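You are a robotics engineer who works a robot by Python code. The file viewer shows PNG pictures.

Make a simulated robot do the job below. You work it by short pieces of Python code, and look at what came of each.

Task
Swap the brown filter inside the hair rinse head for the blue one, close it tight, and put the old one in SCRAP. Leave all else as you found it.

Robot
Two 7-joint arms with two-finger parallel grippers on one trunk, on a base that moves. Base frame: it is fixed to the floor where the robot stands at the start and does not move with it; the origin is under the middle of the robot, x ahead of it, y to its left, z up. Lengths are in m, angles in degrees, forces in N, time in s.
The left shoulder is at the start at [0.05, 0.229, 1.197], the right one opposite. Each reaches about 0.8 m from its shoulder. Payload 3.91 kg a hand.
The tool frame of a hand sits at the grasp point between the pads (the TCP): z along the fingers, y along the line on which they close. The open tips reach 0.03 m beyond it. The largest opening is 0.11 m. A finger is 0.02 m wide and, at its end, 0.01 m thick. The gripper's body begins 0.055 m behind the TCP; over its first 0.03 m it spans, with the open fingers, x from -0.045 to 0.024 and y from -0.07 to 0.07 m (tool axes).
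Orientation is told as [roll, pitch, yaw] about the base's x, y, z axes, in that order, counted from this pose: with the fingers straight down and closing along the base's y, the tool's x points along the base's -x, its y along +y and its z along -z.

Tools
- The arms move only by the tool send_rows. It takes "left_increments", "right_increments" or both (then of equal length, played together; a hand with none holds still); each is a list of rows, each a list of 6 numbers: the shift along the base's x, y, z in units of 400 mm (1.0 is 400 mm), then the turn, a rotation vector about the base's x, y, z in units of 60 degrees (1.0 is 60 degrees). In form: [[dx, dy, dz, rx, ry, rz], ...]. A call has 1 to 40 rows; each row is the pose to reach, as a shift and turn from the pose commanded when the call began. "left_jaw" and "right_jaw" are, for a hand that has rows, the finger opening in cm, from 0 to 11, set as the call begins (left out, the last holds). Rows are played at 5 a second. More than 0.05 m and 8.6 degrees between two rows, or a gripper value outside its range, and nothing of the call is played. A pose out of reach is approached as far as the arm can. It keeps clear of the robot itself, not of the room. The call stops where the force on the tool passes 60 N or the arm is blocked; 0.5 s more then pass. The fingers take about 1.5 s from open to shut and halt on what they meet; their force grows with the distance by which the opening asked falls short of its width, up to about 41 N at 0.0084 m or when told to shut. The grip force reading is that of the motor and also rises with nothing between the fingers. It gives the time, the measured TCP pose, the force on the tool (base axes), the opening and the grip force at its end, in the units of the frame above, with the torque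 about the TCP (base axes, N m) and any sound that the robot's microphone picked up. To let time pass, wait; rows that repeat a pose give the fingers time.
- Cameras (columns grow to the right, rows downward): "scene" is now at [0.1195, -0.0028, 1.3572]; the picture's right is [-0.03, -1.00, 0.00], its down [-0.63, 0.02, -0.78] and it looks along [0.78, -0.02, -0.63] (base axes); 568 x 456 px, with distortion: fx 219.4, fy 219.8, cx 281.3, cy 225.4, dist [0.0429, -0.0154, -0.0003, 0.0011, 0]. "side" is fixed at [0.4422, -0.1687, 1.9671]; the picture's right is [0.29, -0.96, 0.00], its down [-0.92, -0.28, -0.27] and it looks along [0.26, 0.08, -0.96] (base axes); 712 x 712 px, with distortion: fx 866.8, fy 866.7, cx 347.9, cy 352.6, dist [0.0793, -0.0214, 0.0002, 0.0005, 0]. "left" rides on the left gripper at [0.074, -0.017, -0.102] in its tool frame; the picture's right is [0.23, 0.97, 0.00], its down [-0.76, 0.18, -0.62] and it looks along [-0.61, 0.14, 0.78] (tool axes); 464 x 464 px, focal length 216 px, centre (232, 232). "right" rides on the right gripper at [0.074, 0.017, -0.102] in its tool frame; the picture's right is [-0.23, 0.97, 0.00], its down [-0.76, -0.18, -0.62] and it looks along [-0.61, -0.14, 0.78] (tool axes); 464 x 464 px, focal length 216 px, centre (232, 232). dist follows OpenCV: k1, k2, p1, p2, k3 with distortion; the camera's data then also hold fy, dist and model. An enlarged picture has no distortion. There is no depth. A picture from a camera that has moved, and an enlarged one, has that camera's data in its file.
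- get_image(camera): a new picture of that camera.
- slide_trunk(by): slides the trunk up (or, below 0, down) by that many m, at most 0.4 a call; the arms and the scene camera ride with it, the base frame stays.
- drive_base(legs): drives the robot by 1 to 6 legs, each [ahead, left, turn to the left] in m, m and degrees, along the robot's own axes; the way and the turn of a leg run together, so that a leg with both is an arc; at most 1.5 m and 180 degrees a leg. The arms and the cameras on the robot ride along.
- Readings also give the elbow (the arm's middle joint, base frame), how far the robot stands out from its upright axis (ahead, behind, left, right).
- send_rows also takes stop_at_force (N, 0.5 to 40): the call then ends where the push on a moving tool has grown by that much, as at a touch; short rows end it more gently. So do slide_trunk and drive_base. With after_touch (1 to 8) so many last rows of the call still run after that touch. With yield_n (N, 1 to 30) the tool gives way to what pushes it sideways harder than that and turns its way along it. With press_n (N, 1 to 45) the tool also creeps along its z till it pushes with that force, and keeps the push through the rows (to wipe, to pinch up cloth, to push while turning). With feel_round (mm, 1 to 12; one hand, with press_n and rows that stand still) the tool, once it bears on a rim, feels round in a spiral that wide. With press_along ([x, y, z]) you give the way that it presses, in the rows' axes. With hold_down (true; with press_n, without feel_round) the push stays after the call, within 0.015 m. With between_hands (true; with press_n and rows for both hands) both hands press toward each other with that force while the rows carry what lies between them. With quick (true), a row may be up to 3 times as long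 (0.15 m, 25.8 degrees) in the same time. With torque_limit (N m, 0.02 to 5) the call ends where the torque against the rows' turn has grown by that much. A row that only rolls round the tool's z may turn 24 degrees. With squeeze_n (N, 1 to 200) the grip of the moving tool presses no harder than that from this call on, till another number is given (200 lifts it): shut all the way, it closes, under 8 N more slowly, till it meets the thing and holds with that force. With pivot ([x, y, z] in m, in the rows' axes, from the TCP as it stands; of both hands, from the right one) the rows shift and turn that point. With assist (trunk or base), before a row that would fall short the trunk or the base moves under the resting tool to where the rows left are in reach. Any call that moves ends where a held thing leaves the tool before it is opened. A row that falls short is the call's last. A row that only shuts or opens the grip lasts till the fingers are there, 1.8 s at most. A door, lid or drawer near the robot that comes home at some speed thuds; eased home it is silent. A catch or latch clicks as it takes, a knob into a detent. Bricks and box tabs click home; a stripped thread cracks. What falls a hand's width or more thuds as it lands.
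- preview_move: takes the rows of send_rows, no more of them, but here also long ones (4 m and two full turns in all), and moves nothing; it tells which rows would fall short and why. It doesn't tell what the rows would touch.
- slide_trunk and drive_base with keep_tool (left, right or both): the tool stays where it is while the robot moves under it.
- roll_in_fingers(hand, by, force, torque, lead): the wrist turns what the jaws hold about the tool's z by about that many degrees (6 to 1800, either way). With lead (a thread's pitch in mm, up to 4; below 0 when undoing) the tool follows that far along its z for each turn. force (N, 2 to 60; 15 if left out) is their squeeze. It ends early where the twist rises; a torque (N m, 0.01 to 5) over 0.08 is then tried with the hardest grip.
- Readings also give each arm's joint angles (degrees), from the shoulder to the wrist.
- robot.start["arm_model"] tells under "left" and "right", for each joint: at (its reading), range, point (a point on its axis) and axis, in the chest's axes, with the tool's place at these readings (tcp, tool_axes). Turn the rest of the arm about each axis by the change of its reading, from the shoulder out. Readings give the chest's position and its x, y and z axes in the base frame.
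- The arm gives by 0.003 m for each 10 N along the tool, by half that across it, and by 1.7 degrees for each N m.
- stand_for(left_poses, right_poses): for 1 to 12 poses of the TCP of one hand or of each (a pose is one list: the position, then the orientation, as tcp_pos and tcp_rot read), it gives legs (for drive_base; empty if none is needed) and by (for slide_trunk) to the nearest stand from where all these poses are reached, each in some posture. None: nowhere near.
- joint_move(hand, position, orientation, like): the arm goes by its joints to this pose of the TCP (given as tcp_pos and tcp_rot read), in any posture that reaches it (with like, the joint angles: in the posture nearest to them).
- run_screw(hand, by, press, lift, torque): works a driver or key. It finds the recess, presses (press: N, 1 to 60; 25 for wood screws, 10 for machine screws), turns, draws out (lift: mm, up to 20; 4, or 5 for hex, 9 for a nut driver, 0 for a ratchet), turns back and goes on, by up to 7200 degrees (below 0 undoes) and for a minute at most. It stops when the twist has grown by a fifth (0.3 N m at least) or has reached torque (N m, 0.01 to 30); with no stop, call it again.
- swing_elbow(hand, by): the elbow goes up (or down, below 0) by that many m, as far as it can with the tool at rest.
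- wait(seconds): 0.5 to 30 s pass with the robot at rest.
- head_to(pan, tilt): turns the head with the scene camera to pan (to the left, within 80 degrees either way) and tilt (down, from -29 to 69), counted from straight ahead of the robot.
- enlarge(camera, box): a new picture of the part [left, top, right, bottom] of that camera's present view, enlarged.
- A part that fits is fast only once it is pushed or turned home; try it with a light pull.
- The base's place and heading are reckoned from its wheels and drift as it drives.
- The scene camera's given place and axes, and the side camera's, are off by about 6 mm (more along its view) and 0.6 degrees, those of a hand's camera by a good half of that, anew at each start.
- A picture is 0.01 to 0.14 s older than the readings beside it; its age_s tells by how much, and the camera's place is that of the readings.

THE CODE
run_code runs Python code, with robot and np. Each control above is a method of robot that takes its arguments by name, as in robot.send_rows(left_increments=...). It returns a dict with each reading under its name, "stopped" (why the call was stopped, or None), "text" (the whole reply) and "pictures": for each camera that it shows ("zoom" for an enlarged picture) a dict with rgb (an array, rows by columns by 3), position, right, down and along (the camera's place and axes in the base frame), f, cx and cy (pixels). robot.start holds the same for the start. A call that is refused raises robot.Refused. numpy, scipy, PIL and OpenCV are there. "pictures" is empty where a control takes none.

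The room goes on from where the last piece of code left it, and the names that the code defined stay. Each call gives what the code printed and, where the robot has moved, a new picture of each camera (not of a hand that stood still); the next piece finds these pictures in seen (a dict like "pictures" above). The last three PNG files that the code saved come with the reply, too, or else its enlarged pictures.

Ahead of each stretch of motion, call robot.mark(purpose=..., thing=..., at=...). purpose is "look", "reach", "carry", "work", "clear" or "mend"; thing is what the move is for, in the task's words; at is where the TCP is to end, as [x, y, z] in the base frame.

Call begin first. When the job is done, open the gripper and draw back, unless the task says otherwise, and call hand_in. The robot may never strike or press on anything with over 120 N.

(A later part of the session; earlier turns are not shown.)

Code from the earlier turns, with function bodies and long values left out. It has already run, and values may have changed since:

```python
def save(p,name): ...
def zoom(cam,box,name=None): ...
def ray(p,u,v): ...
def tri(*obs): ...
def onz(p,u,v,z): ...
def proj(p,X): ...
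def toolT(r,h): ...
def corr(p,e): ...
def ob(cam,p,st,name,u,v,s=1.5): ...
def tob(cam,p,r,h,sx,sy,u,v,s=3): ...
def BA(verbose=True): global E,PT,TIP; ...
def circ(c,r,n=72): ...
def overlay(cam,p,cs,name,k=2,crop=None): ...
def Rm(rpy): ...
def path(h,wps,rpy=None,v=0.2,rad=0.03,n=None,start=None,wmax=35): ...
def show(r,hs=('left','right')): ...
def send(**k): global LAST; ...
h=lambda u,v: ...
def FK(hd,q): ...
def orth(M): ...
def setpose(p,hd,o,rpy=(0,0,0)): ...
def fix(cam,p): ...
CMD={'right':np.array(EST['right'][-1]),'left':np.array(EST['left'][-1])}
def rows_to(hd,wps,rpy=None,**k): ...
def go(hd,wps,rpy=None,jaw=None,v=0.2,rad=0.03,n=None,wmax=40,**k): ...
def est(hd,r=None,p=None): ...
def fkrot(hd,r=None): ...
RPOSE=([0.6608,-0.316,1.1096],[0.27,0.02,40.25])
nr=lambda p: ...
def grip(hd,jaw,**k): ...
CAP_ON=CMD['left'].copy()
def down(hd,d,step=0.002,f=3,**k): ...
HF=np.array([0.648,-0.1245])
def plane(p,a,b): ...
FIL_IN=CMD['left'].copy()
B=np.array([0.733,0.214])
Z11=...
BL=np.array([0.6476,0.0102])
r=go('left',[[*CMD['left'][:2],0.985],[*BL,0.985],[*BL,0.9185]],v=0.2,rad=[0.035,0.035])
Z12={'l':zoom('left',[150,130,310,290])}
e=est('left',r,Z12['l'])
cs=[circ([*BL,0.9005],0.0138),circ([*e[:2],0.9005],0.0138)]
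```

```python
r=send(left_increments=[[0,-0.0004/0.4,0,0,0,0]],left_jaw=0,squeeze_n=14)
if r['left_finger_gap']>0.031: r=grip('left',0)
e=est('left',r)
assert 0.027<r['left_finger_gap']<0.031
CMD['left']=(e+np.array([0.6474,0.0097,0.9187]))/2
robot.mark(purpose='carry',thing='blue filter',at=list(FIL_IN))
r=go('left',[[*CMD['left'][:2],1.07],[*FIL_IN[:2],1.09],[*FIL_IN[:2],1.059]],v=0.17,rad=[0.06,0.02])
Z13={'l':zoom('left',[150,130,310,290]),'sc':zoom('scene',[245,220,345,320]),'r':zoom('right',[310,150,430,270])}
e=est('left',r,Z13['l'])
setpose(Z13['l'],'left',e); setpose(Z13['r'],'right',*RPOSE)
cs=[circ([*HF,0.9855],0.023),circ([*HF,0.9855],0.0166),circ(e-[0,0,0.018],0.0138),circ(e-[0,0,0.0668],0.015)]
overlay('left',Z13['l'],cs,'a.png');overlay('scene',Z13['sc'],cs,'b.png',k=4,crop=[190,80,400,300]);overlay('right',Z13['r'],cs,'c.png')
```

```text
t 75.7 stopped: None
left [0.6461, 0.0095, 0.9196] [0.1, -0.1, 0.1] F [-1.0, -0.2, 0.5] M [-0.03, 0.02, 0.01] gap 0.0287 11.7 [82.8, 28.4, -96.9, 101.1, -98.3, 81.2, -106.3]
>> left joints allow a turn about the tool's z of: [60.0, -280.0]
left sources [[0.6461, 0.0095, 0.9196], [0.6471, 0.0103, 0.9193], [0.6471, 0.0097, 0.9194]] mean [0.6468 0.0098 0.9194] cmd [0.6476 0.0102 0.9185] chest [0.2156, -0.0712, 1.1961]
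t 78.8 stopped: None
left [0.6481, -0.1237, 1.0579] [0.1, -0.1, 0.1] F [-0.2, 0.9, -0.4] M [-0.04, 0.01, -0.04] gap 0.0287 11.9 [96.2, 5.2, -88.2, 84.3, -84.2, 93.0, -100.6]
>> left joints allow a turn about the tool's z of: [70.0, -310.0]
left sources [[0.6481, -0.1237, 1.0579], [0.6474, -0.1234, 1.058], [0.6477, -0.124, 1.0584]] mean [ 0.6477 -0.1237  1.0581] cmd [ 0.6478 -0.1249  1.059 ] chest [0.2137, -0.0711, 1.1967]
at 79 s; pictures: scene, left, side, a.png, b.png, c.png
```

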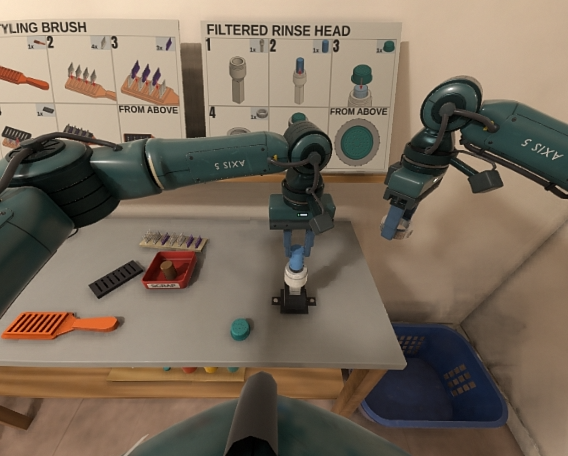

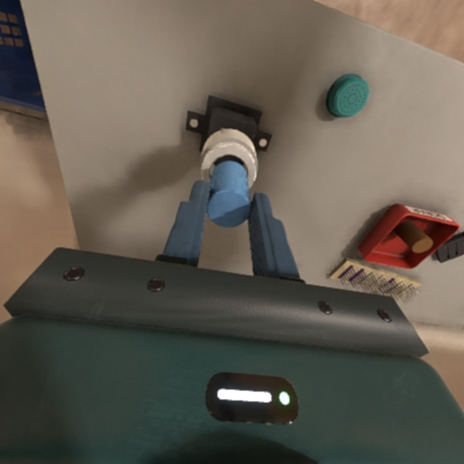

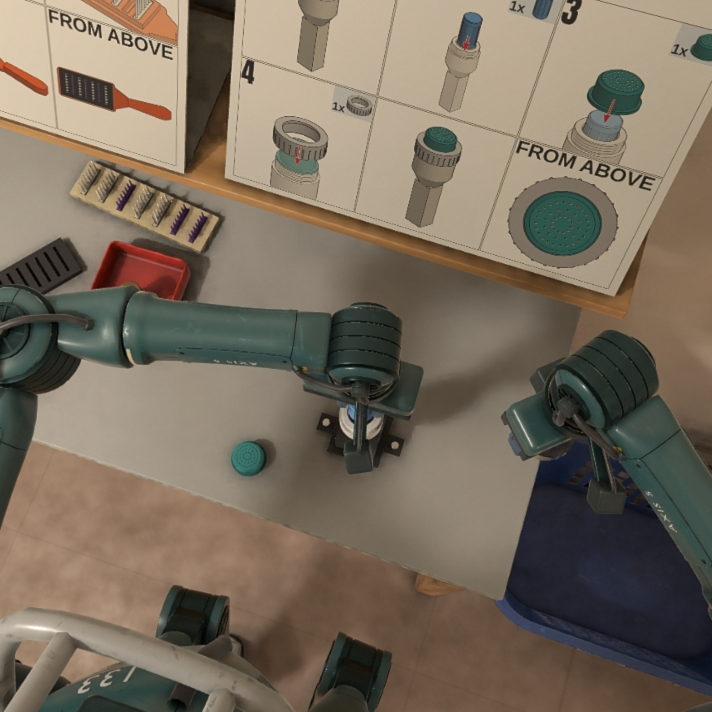

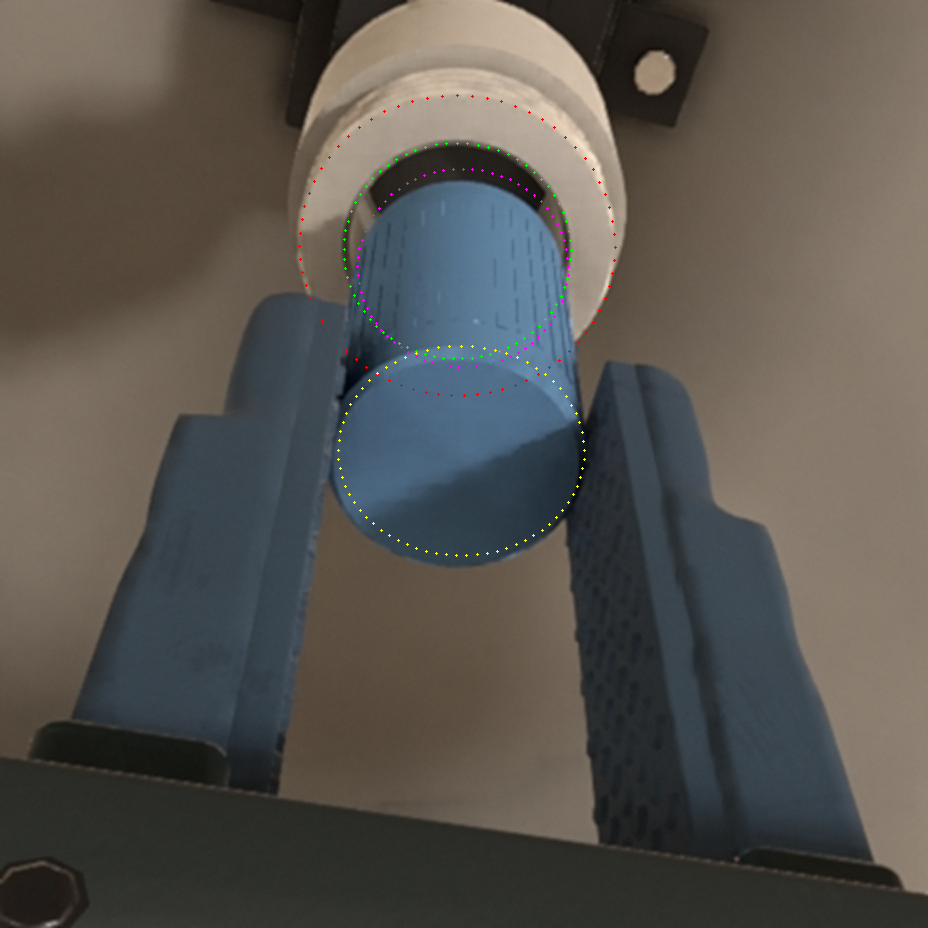

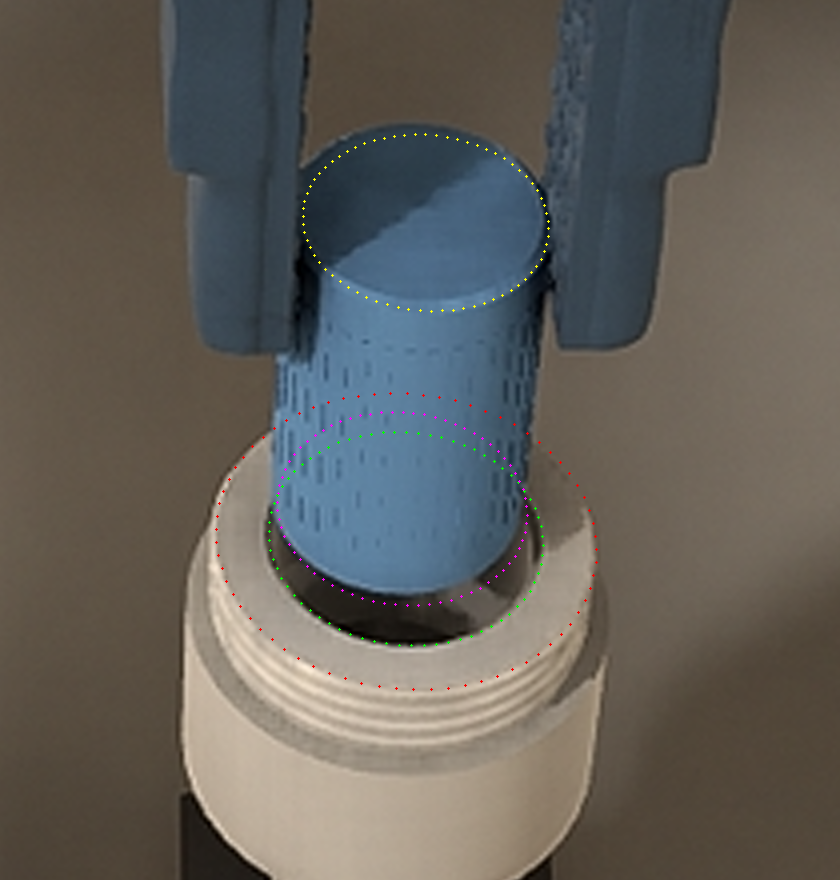

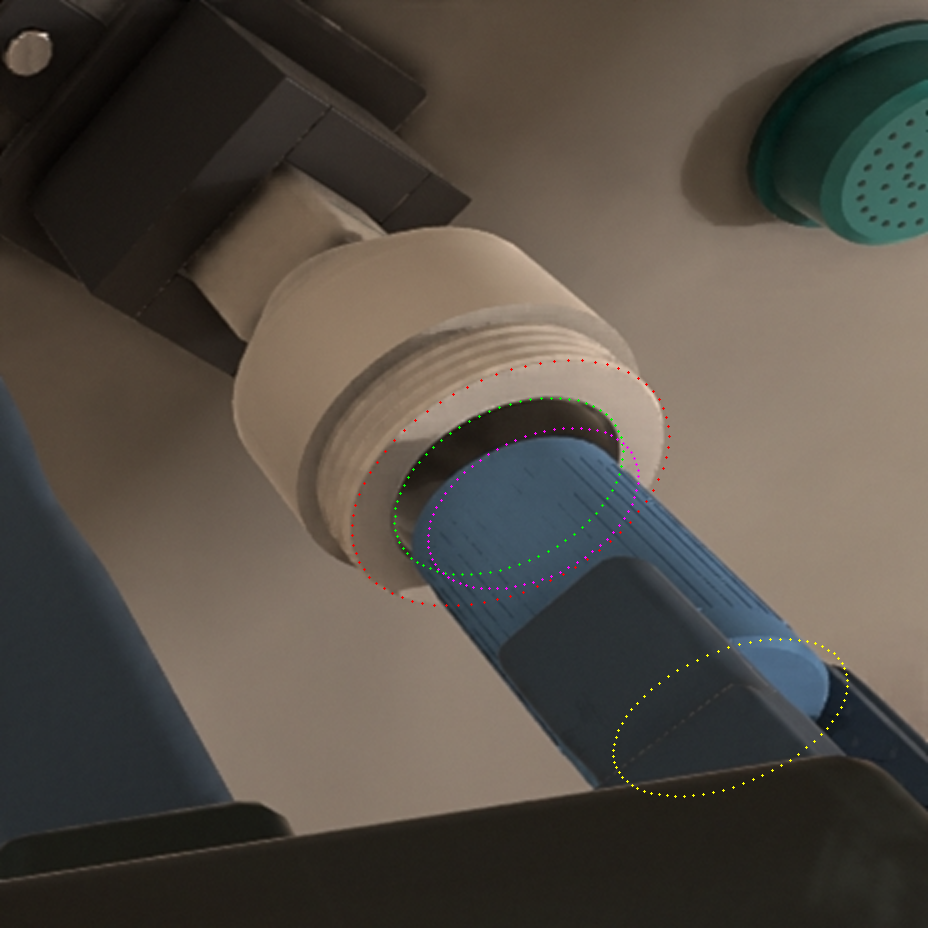

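```python
zs=[1.5,3.5,6,9,13,18,23,28,32,35,37.5,39.5,41.5,43.5]
rows=[[-0.0013/0.4,-0.0002/0.4,-z/400,0,0,0] for z in zs]
r=send(left_increments=rows,stop_at_force=4)
Z14={'l':zoom('left',[150,130,310,290]),'sc':zoom('scene',[245,220,345,320]),'r':zoom('right',[310,150,430,270],'c.png')}
e=est('left',r,Z14['l'])
setpose(Z14['l'],'left',e)
cs=[circ([*HF,0.9855],0.023),circ([*HF,0.9855],0.0166),circ([*HF,1.0005],0.0138)]
overlay('left',Z14['l'],cs,'a.png');overlay('scene',Z14['sc'],cs,'b.png',k=4,crop=[190,80,400,300])
```

```text
t 82.3 stopped: stopped in row 14 (left hand): the force on the tool changed by as much as was asked; the commanded pose now lies on the row's line, as far along as the tool got
left [0.6463, -0.1251, 1.0191] [0.0, -0.1, 0.1] F [0.4, 0.3, -0.1] M [-0.01, 0.04, 0.02] gap 0.0287 11.9 [92.7, 5.3, -90.9, 85.3, -87.3, 89.6, -100.0]
>> left joints allow a turn about the tool's z of: [70.0, -270.0]
>> stopped in row 14 (left hand): the force on the tool changed by as much as was asked; the commanded pose now lies on the row's line, as far along as the tool got
left sources [[0.6463, -0.1251, 1.0191], [0.6463, -0.1248, 1.0201], [0.6459, -0.1249, 1.0197]] mean [ 0.6462 -0.1249  1.0196] cmd [ 0.6478 -0.1249  1.059 ] chest [0.2136, -0.0711, 1.1966]
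at 82 s; pictures: scene, left, side, c.png, a.png, b.png
```

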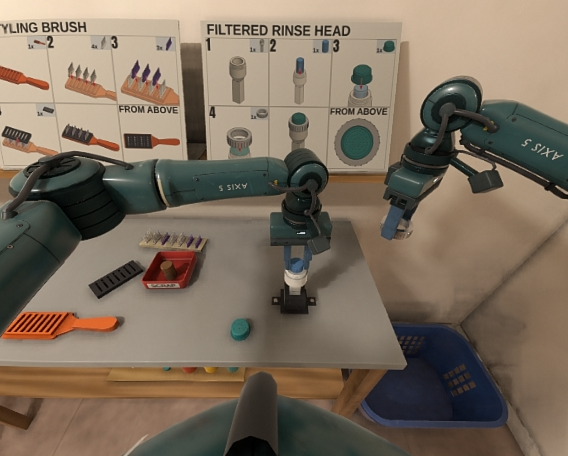

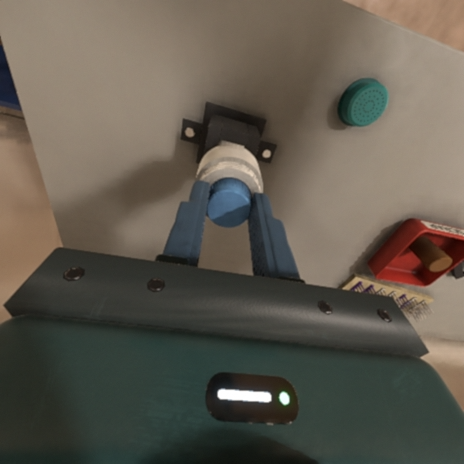

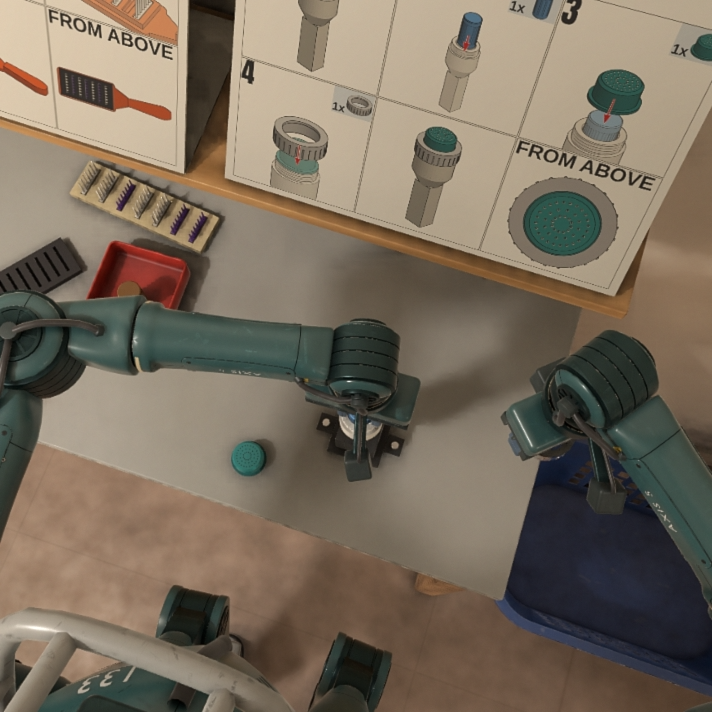

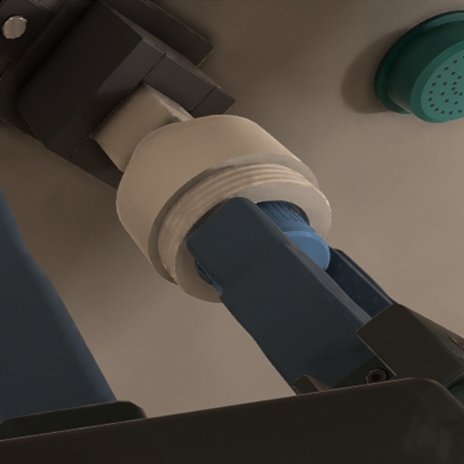

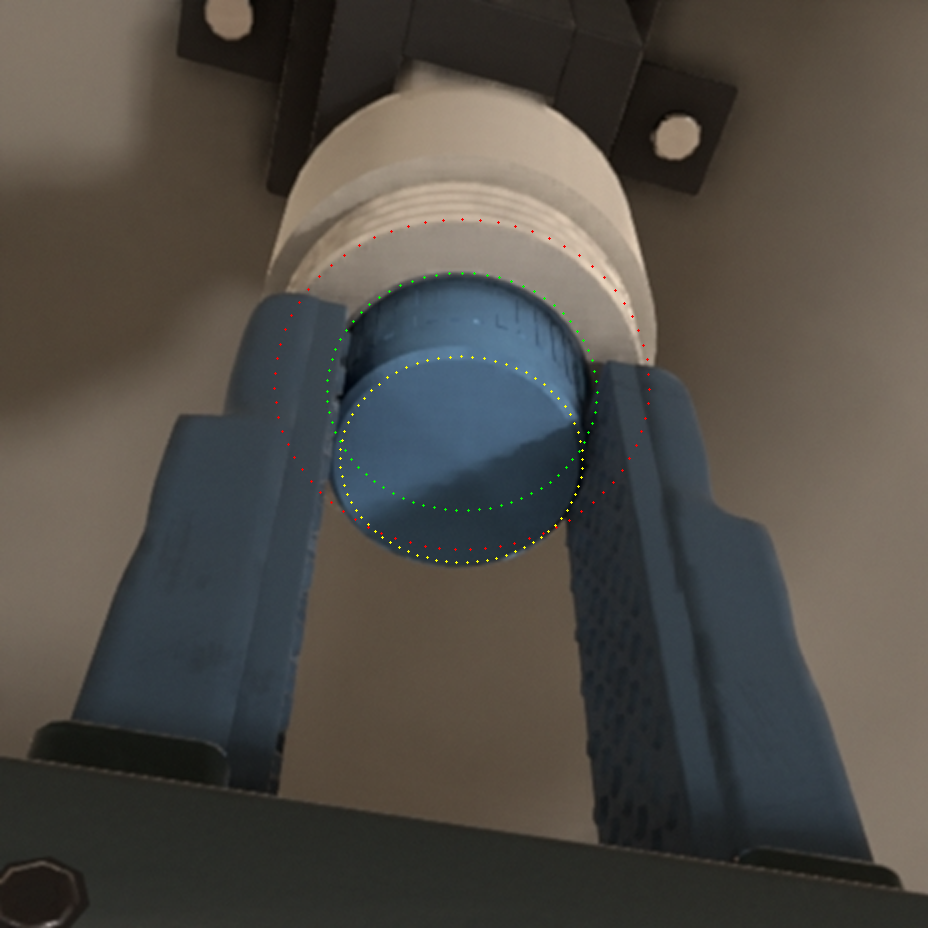

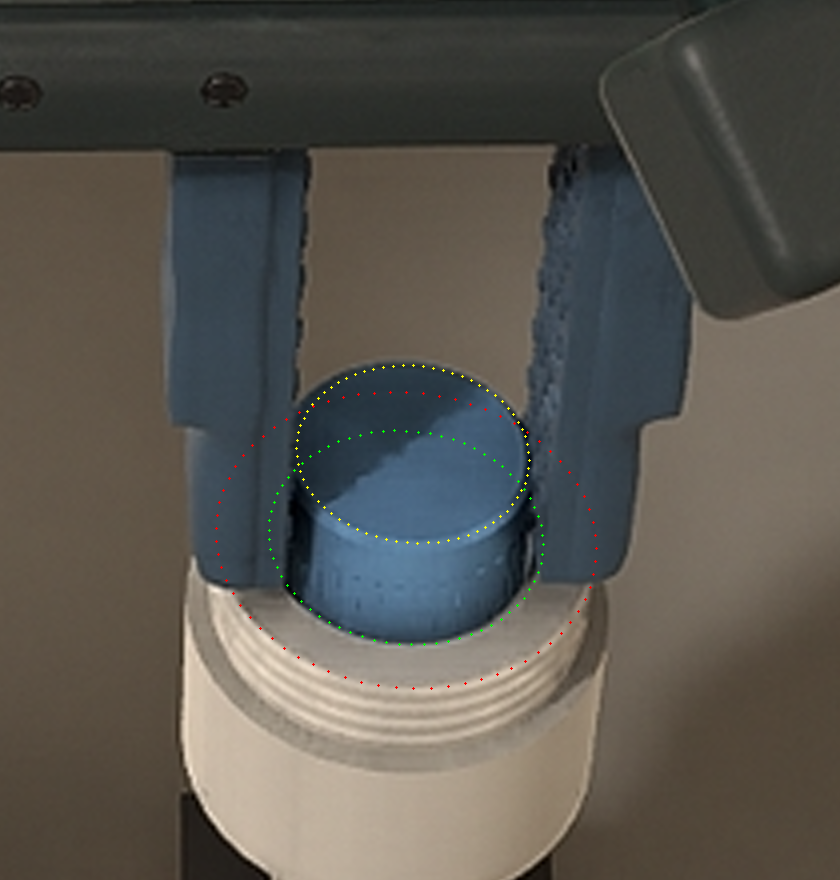

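```python
CMD['left']=np.array([0.6463,-0.1249,1.0193])
robot.mark(purpose='clear',thing='blue filter',at=list(CMD['left']))
grip('left',5.2)
CG=np.array([0.5775,0.0037,0.8865])
robot.mark(purpose='reach',thing='spray cap of the rinse head',at=list(CG))
r=go('left',[[*CMD['left'][:2],1.072],[*CG[:2],1.035],CG],v=0.19,rad=[0.026,0.06])
Z15={'l':zoom('left',[130,130,330,330]),'sd':zoom('side',[300,365,420,485]),'r':zoom('right',[310,150,430,270],'c.png')}
e=est('left',r,Z15['l'])
setpose(Z15['l'],'left',e)
cs=[circ([*e[:2],0.872],0.0172),circ([*e[:2],0.8535],0.0222),circ([*e[:2],0.872],0.0002)]
overlay('left',Z15['l'],cs,'a.png')
overlay('side',Z15['sd'],[circ([*HF,1.0005],0.0138),circ([*HF,0.9855],0.023)],'b.png',crop=[180,100,560,480])
```

```text
t 83.0 stopped: None
left [0.6464, -0.1251, 1.019] [0.0, -0.1, 0.1] F [-1.2, 0.3, 0.5] M [0.03, -0.03, -0.01] gap 0.0519 0.1 [92.6, 5.3, -90.9, 85.3, -87.3, 89.6, -100.0]
>> left_mean force: [-0.02, -0.13, 0.13]
>> right_mean force: [0.08, -0.27, -0.38]
>> left joints allow a turn about the tool's z of: [70.0, -270.0]
t 85.9 stopped: None
left [0.5814, 0.0028, 0.8864] [0.1, 0.0, 0.1] F [0.0, -0.2, 0.4] M [0.03, -0.03, 0.0] gap 0.0519 0.2 [79.4, 29.4, -101.4, 112.4, -105.2, 78.5, -94.4]
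>> left joints allow a turn about the tool's z of: [80.0, -280.0]
left sources [[0.5814, 0.0028, 0.8864], [0.5794, 0.0031, 0.8863], [0.5805, 0.0031, 0.8863]] mean [0.5804 0.003  0.8863] cmd [0.5775 0.0037 0.8865] chest [0.2138, -0.0711, 1.1969]
at 86 s; pictures: scene, left, side, c.png, a.png, b.png
```

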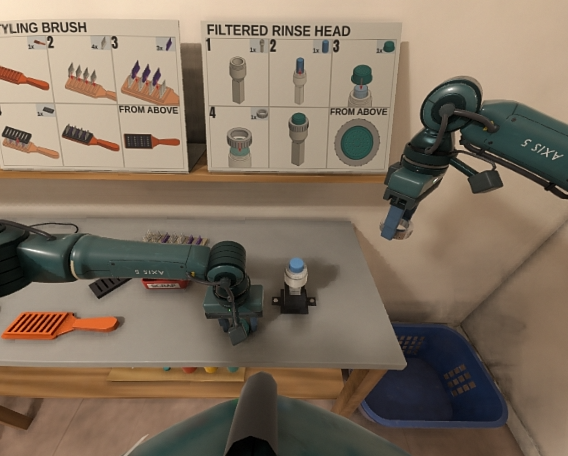

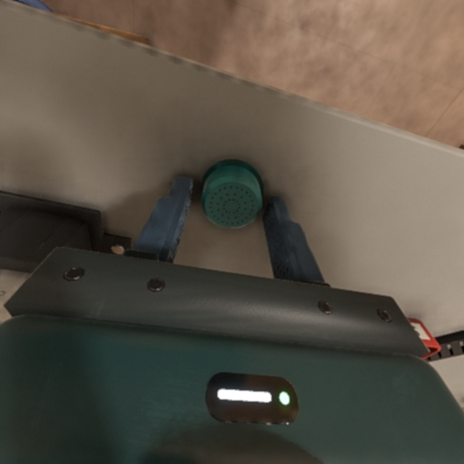

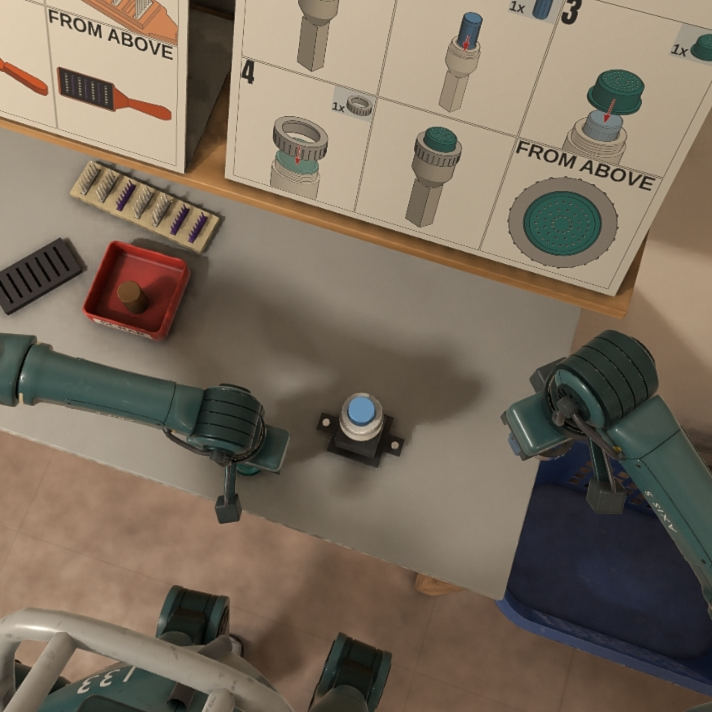

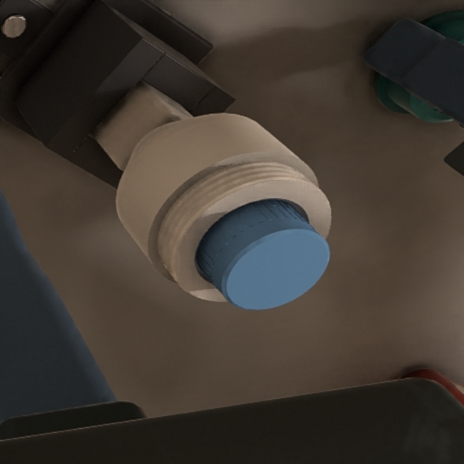

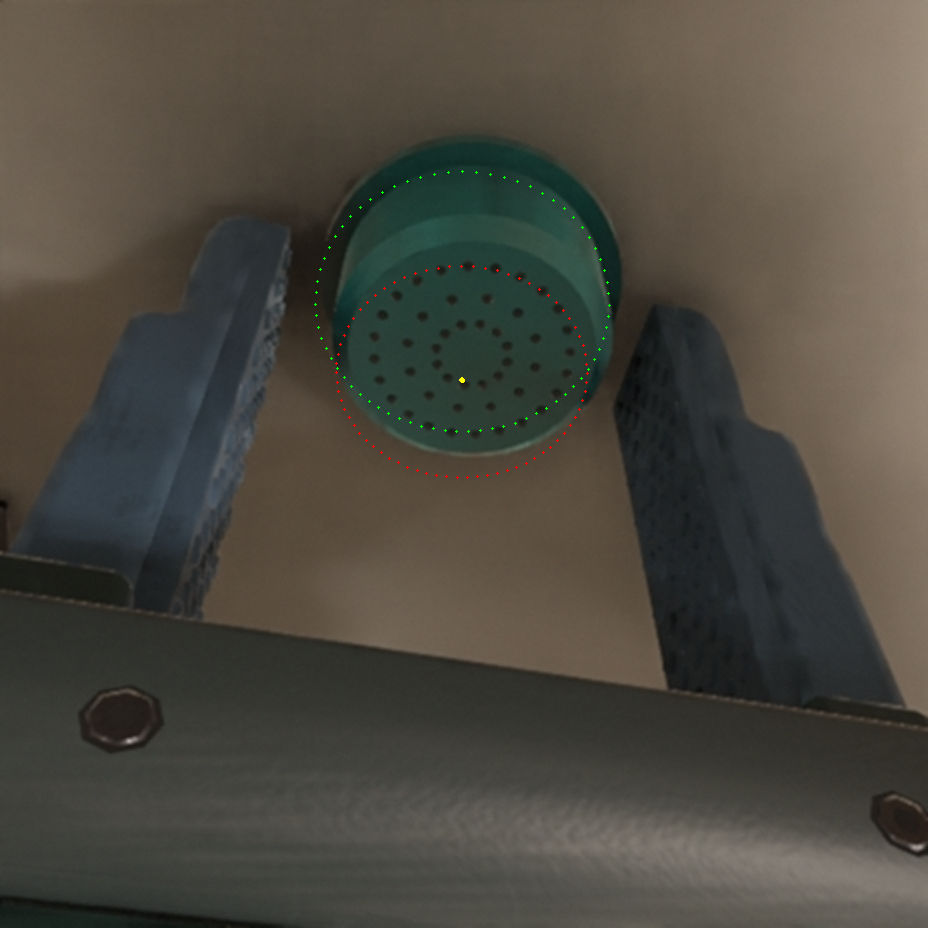

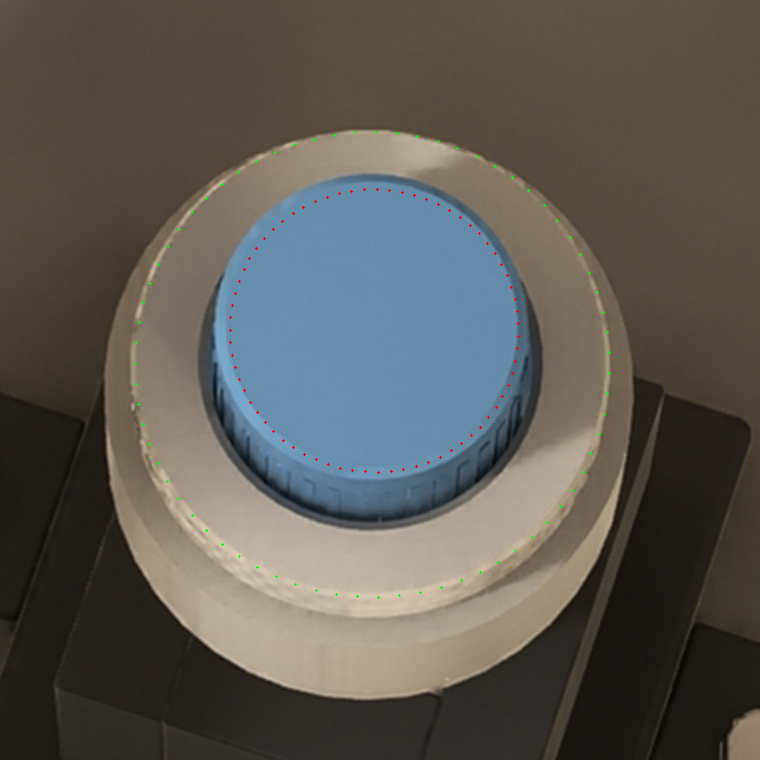

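```python
print(onz(corr(Z15['l'],E['left']),*h(472,355),0.872)-e)
send(left_increments=[[-0.0028/0.4,0.001/0.4,0,0,0,0]])
r=grip('left',0,squeeze_n=14)
Z16={'l':zoom('left',[130,130,330,330])}
e=est('left',r,Z16['l'])
setpose(Z16['l'],'left',e)
cs=[circ([*e[:2],0.872],0.0172),circ([*e[:2],0.8535],0.0222),circ([*e[:2],0.872],0.0002)]
overlay('left',Z16['l'],cs,'a.png')
```

```text
[-0.0042164   0.00050902 -0.0143448 ]
t 86.4 stopped: None
left [0.5785, 0.0039, 0.8865] [0.0, -0.1, 0.0] F [0.7, 0.2, 0.4] M [0.0, 0.0, -0.03] gap 0.0519 0.1 [79.3, 29.7, -101.5, 113.0, -105.4, 78.5, -94.1]
>> left joints allow a turn about the tool's z of: [80.0, -280.0]
t 88.0 stopped: None
left [0.5785, 0.004, 0.8864] [0.0, -0.1, 0.0] F [0.7, -0.2, -0.1] M [0.01, -0.01, -0.02] gap 0.0385 12.0 [79.3, 29.7, -101.5, 113.0, -105.4, 78.5, -94.1]
>> left_mean force: [-0.32, 0.35, 0.0]
>> right_mean force: [-0.02, -0.12, -0.22]
>> left joints allow a turn about the tool's z of: [80.0, -280.0]
left sources [[0.5785, 0.004, 0.8864], [0.5774, 0.0033, 0.8873], [0.5777, 0.0043, 0.8859]] mean [0.5778 0.0039 0.8865] cmd [0.5775 0.0037 0.8865] chest [0.2137, -0.0711, 1.1969]
at 88 s; pictures: scene, left, side, a.png
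```

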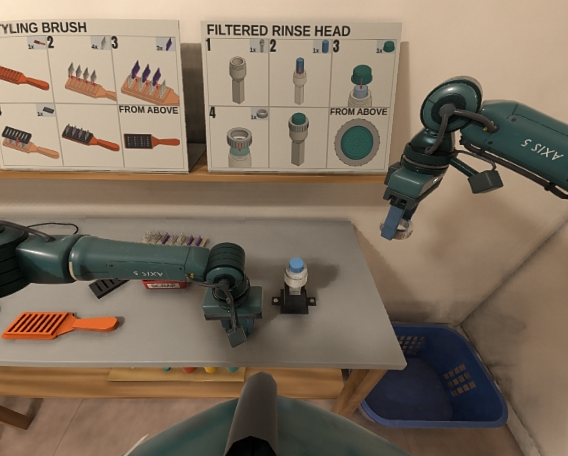

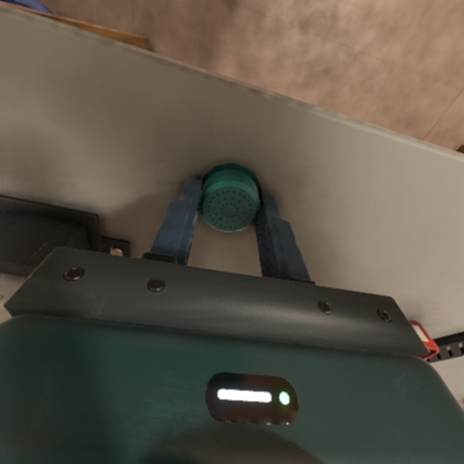

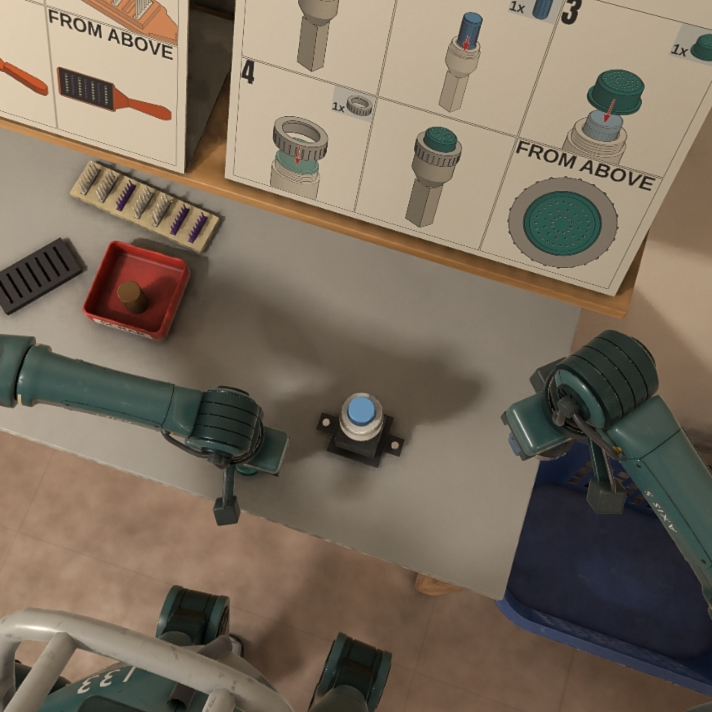

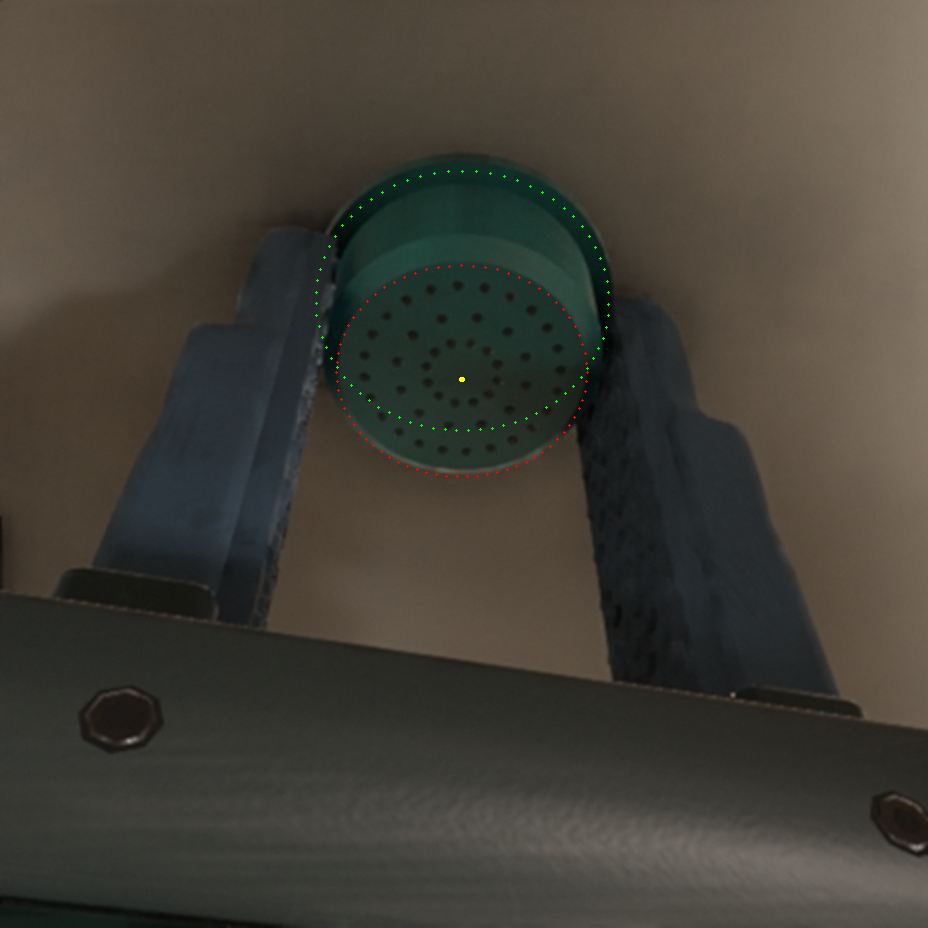

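```python
CMD['left']=np.array([0.5776,0.004,0.8864])
robot.mark(purpose='carry',thing='spray cap of the rinse head',at=list(CAP_ON))
r=go('left',[[*CMD['left'][:2],1.045],[*CAP_ON[:2],1.078],[*CAP_ON[:2],1.042]],v=0.18,rad=[0.06,0.022])
Z17={'l':zoom('left',[130,130,330,330]),'sc':zoom('scene',[245,220,345,320]),'r':zoom('right',[310,150,430,270])}
e=est('left',r,Z17['l'])
setpose(Z17['l'],'left',e); setpose(Z17['r'],'right',*RPOSE)
cs=[circ([*HF,0.9855],0.023),circ([*HF,0.9855],0.0166),circ([*HF,e[2]-0.0142],0.0172),circ([*HF,e[2]-0.0142],0.0002),circ([*HF,e[2]-0.0355],0.0222)]
overlay('left',Z17['l'],cs,'a.png');overlay('scene',Z17['sc'],cs,'b.png',k=4,crop=[190,80,400,300]);overlay('right',Z17['r'],cs,'c.png')
```

```text
t 91.2 stopped: None
left [0.6471, -0.123, 1.0419] [0.1, -0.1, 0.0] F [0.7, -0.1, 0.0] M [0.01, -0.04, 0.02] gap 0.0385 11.7 [94.5, 5.7, -89.3, 85.3, -85.6, 91.6, -100.3]
>> left joints allow a turn about the tool's z of: [70.0, -270.0]
left sources [[0.6471, -0.123, 1.0419], [0.6462, -0.1223, 1.0422], [0.6462, -0.1218, 1.0419]] mean [ 0.6465 -0.1224  1.042 ] cmd [ 0.6488 -0.1248  1.042 ] chest [0.2135, -0.0709, 1.1979]
at 91 s; pictures: scene, left, side, a.png, b.png, c.png
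```

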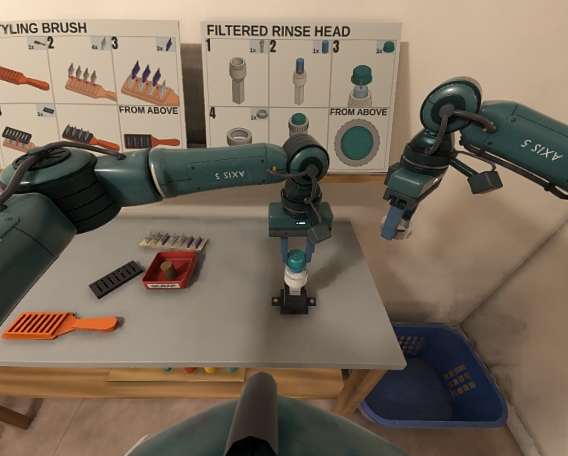

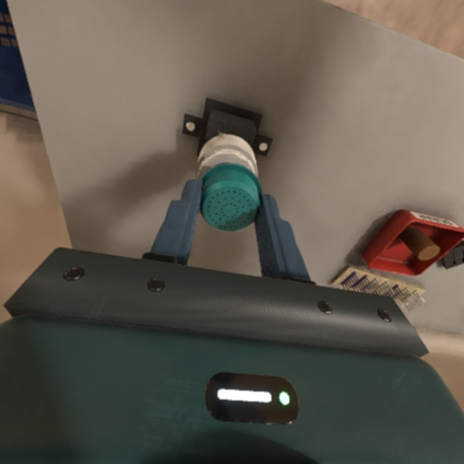

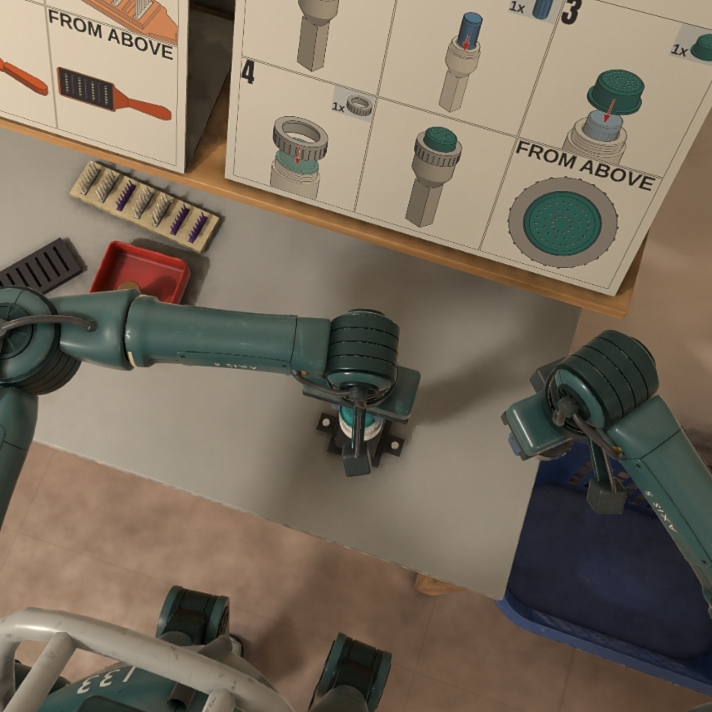

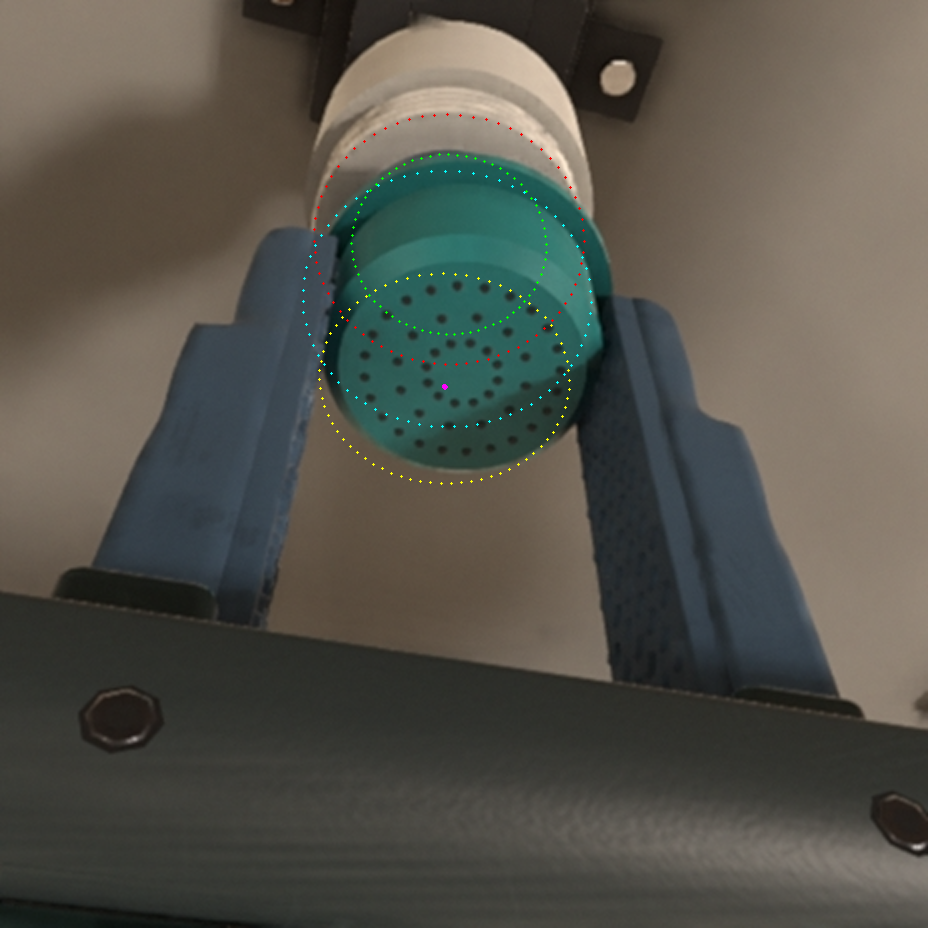

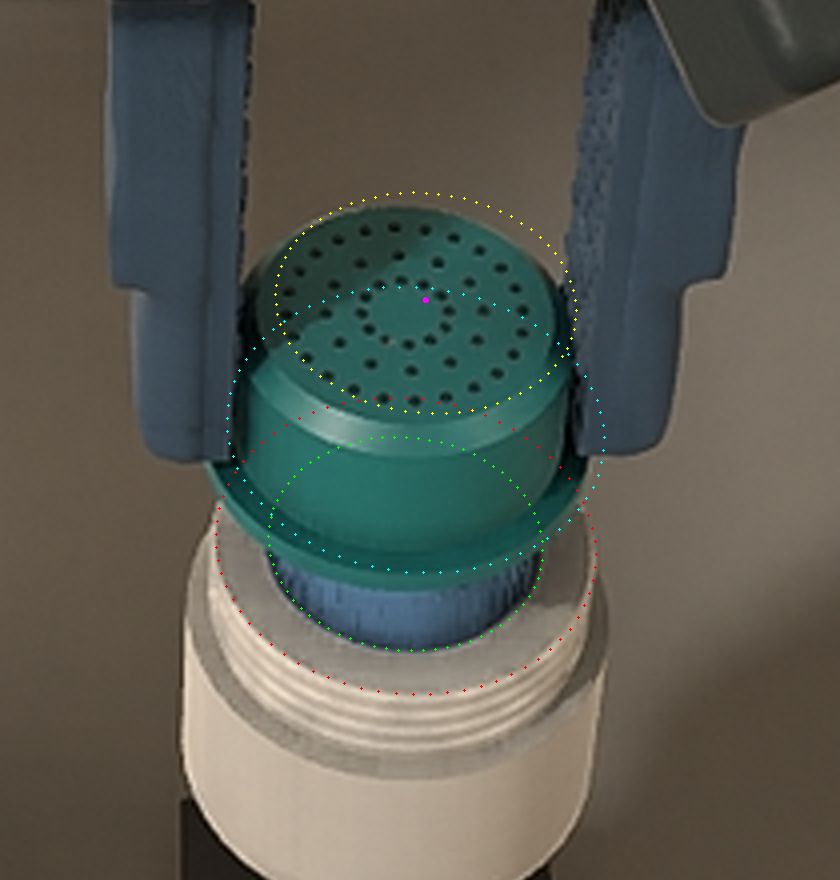

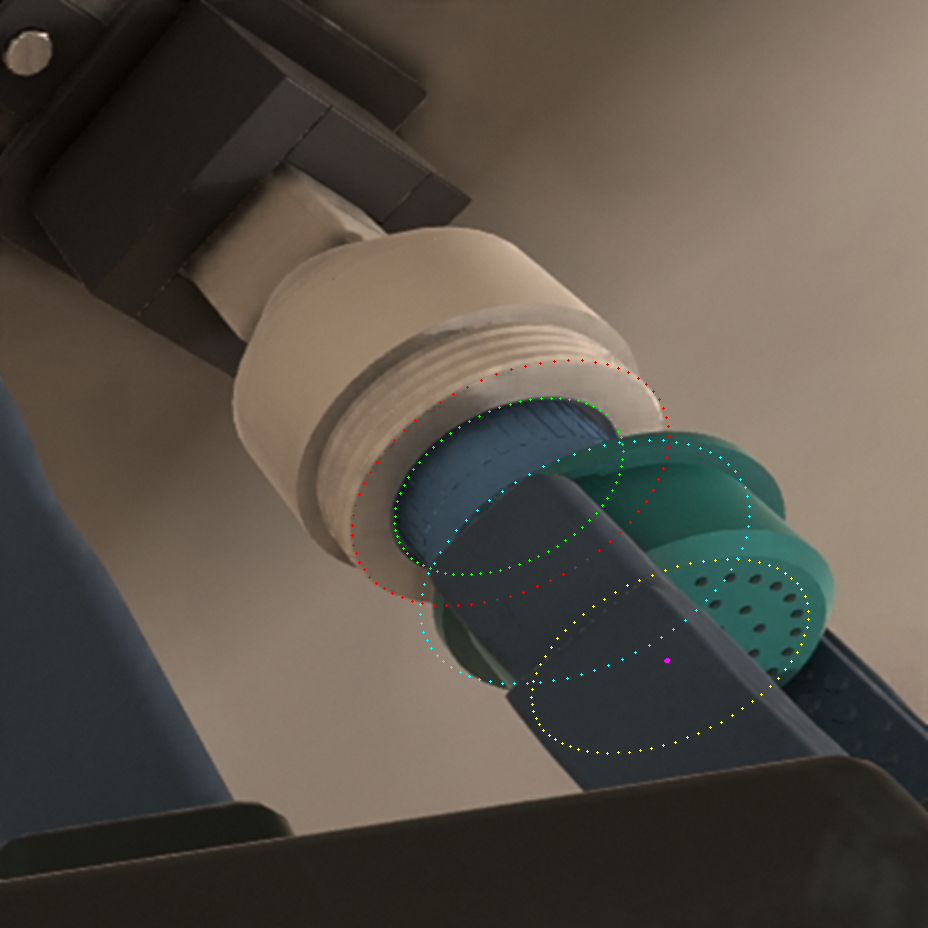

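```python
r=send(left_increments=[[0.0013/0.4,-0.001/0.4,-0.001/0.4,0,0,0],[0.0021/0.4,-0.0016/0.4,-0.003/0.4,0,0,0]])
Z17={'l':zoom('left',[130,130,330,330]),'sc':zoom('scene',[245,220,345,320]),'r':zoom('right',[310,150,430,270])}
e=est('left',r,Z17['l'])
setpose(Z17['l'],'left',e); setpose(Z17['r'],'right',*RPOSE)
cs=[circ([*HF,0.9855],0.023),circ([*HF,0.9855],0.0166),circ([*HF,e[2]-0.0142],0.0172),circ([*HF,e[2]-0.0142],0.0002),circ([*HF,e[2]-0.0355],0.0222)]
overlay('left',Z17['l'],cs,'a.png');overlay('scene',Z17['sc'],cs,'b.png',k=4,crop=[190,80,400,300])
```

```text
t 91.8 stopped: None
left [0.6483, -0.1256, 1.0381] [0.1, -0.1, 0.0] F [-0.8, -0.3, 0.0] M [0.0, -0.01, 0.02] gap 0.0385 12.0 [94.3, 5.2, -89.4, 84.5, -85.9, 91.4, -100.6]
>> left joints allow a turn about the tool's z of: [70.0, -270.0]
left sources [[0.6483, -0.1256, 1.0381], [0.6478, -0.1249, 1.0394], [0.6483, -0.1245, 1.0401]] mean [ 0.6481 -0.125   1.0392] cmd [ 0.6488 -0.1248  1.042 ] chest [0.2135, -0.071, 1.1979]
at 92 s; pictures: scene, side, a.png, b.png
```

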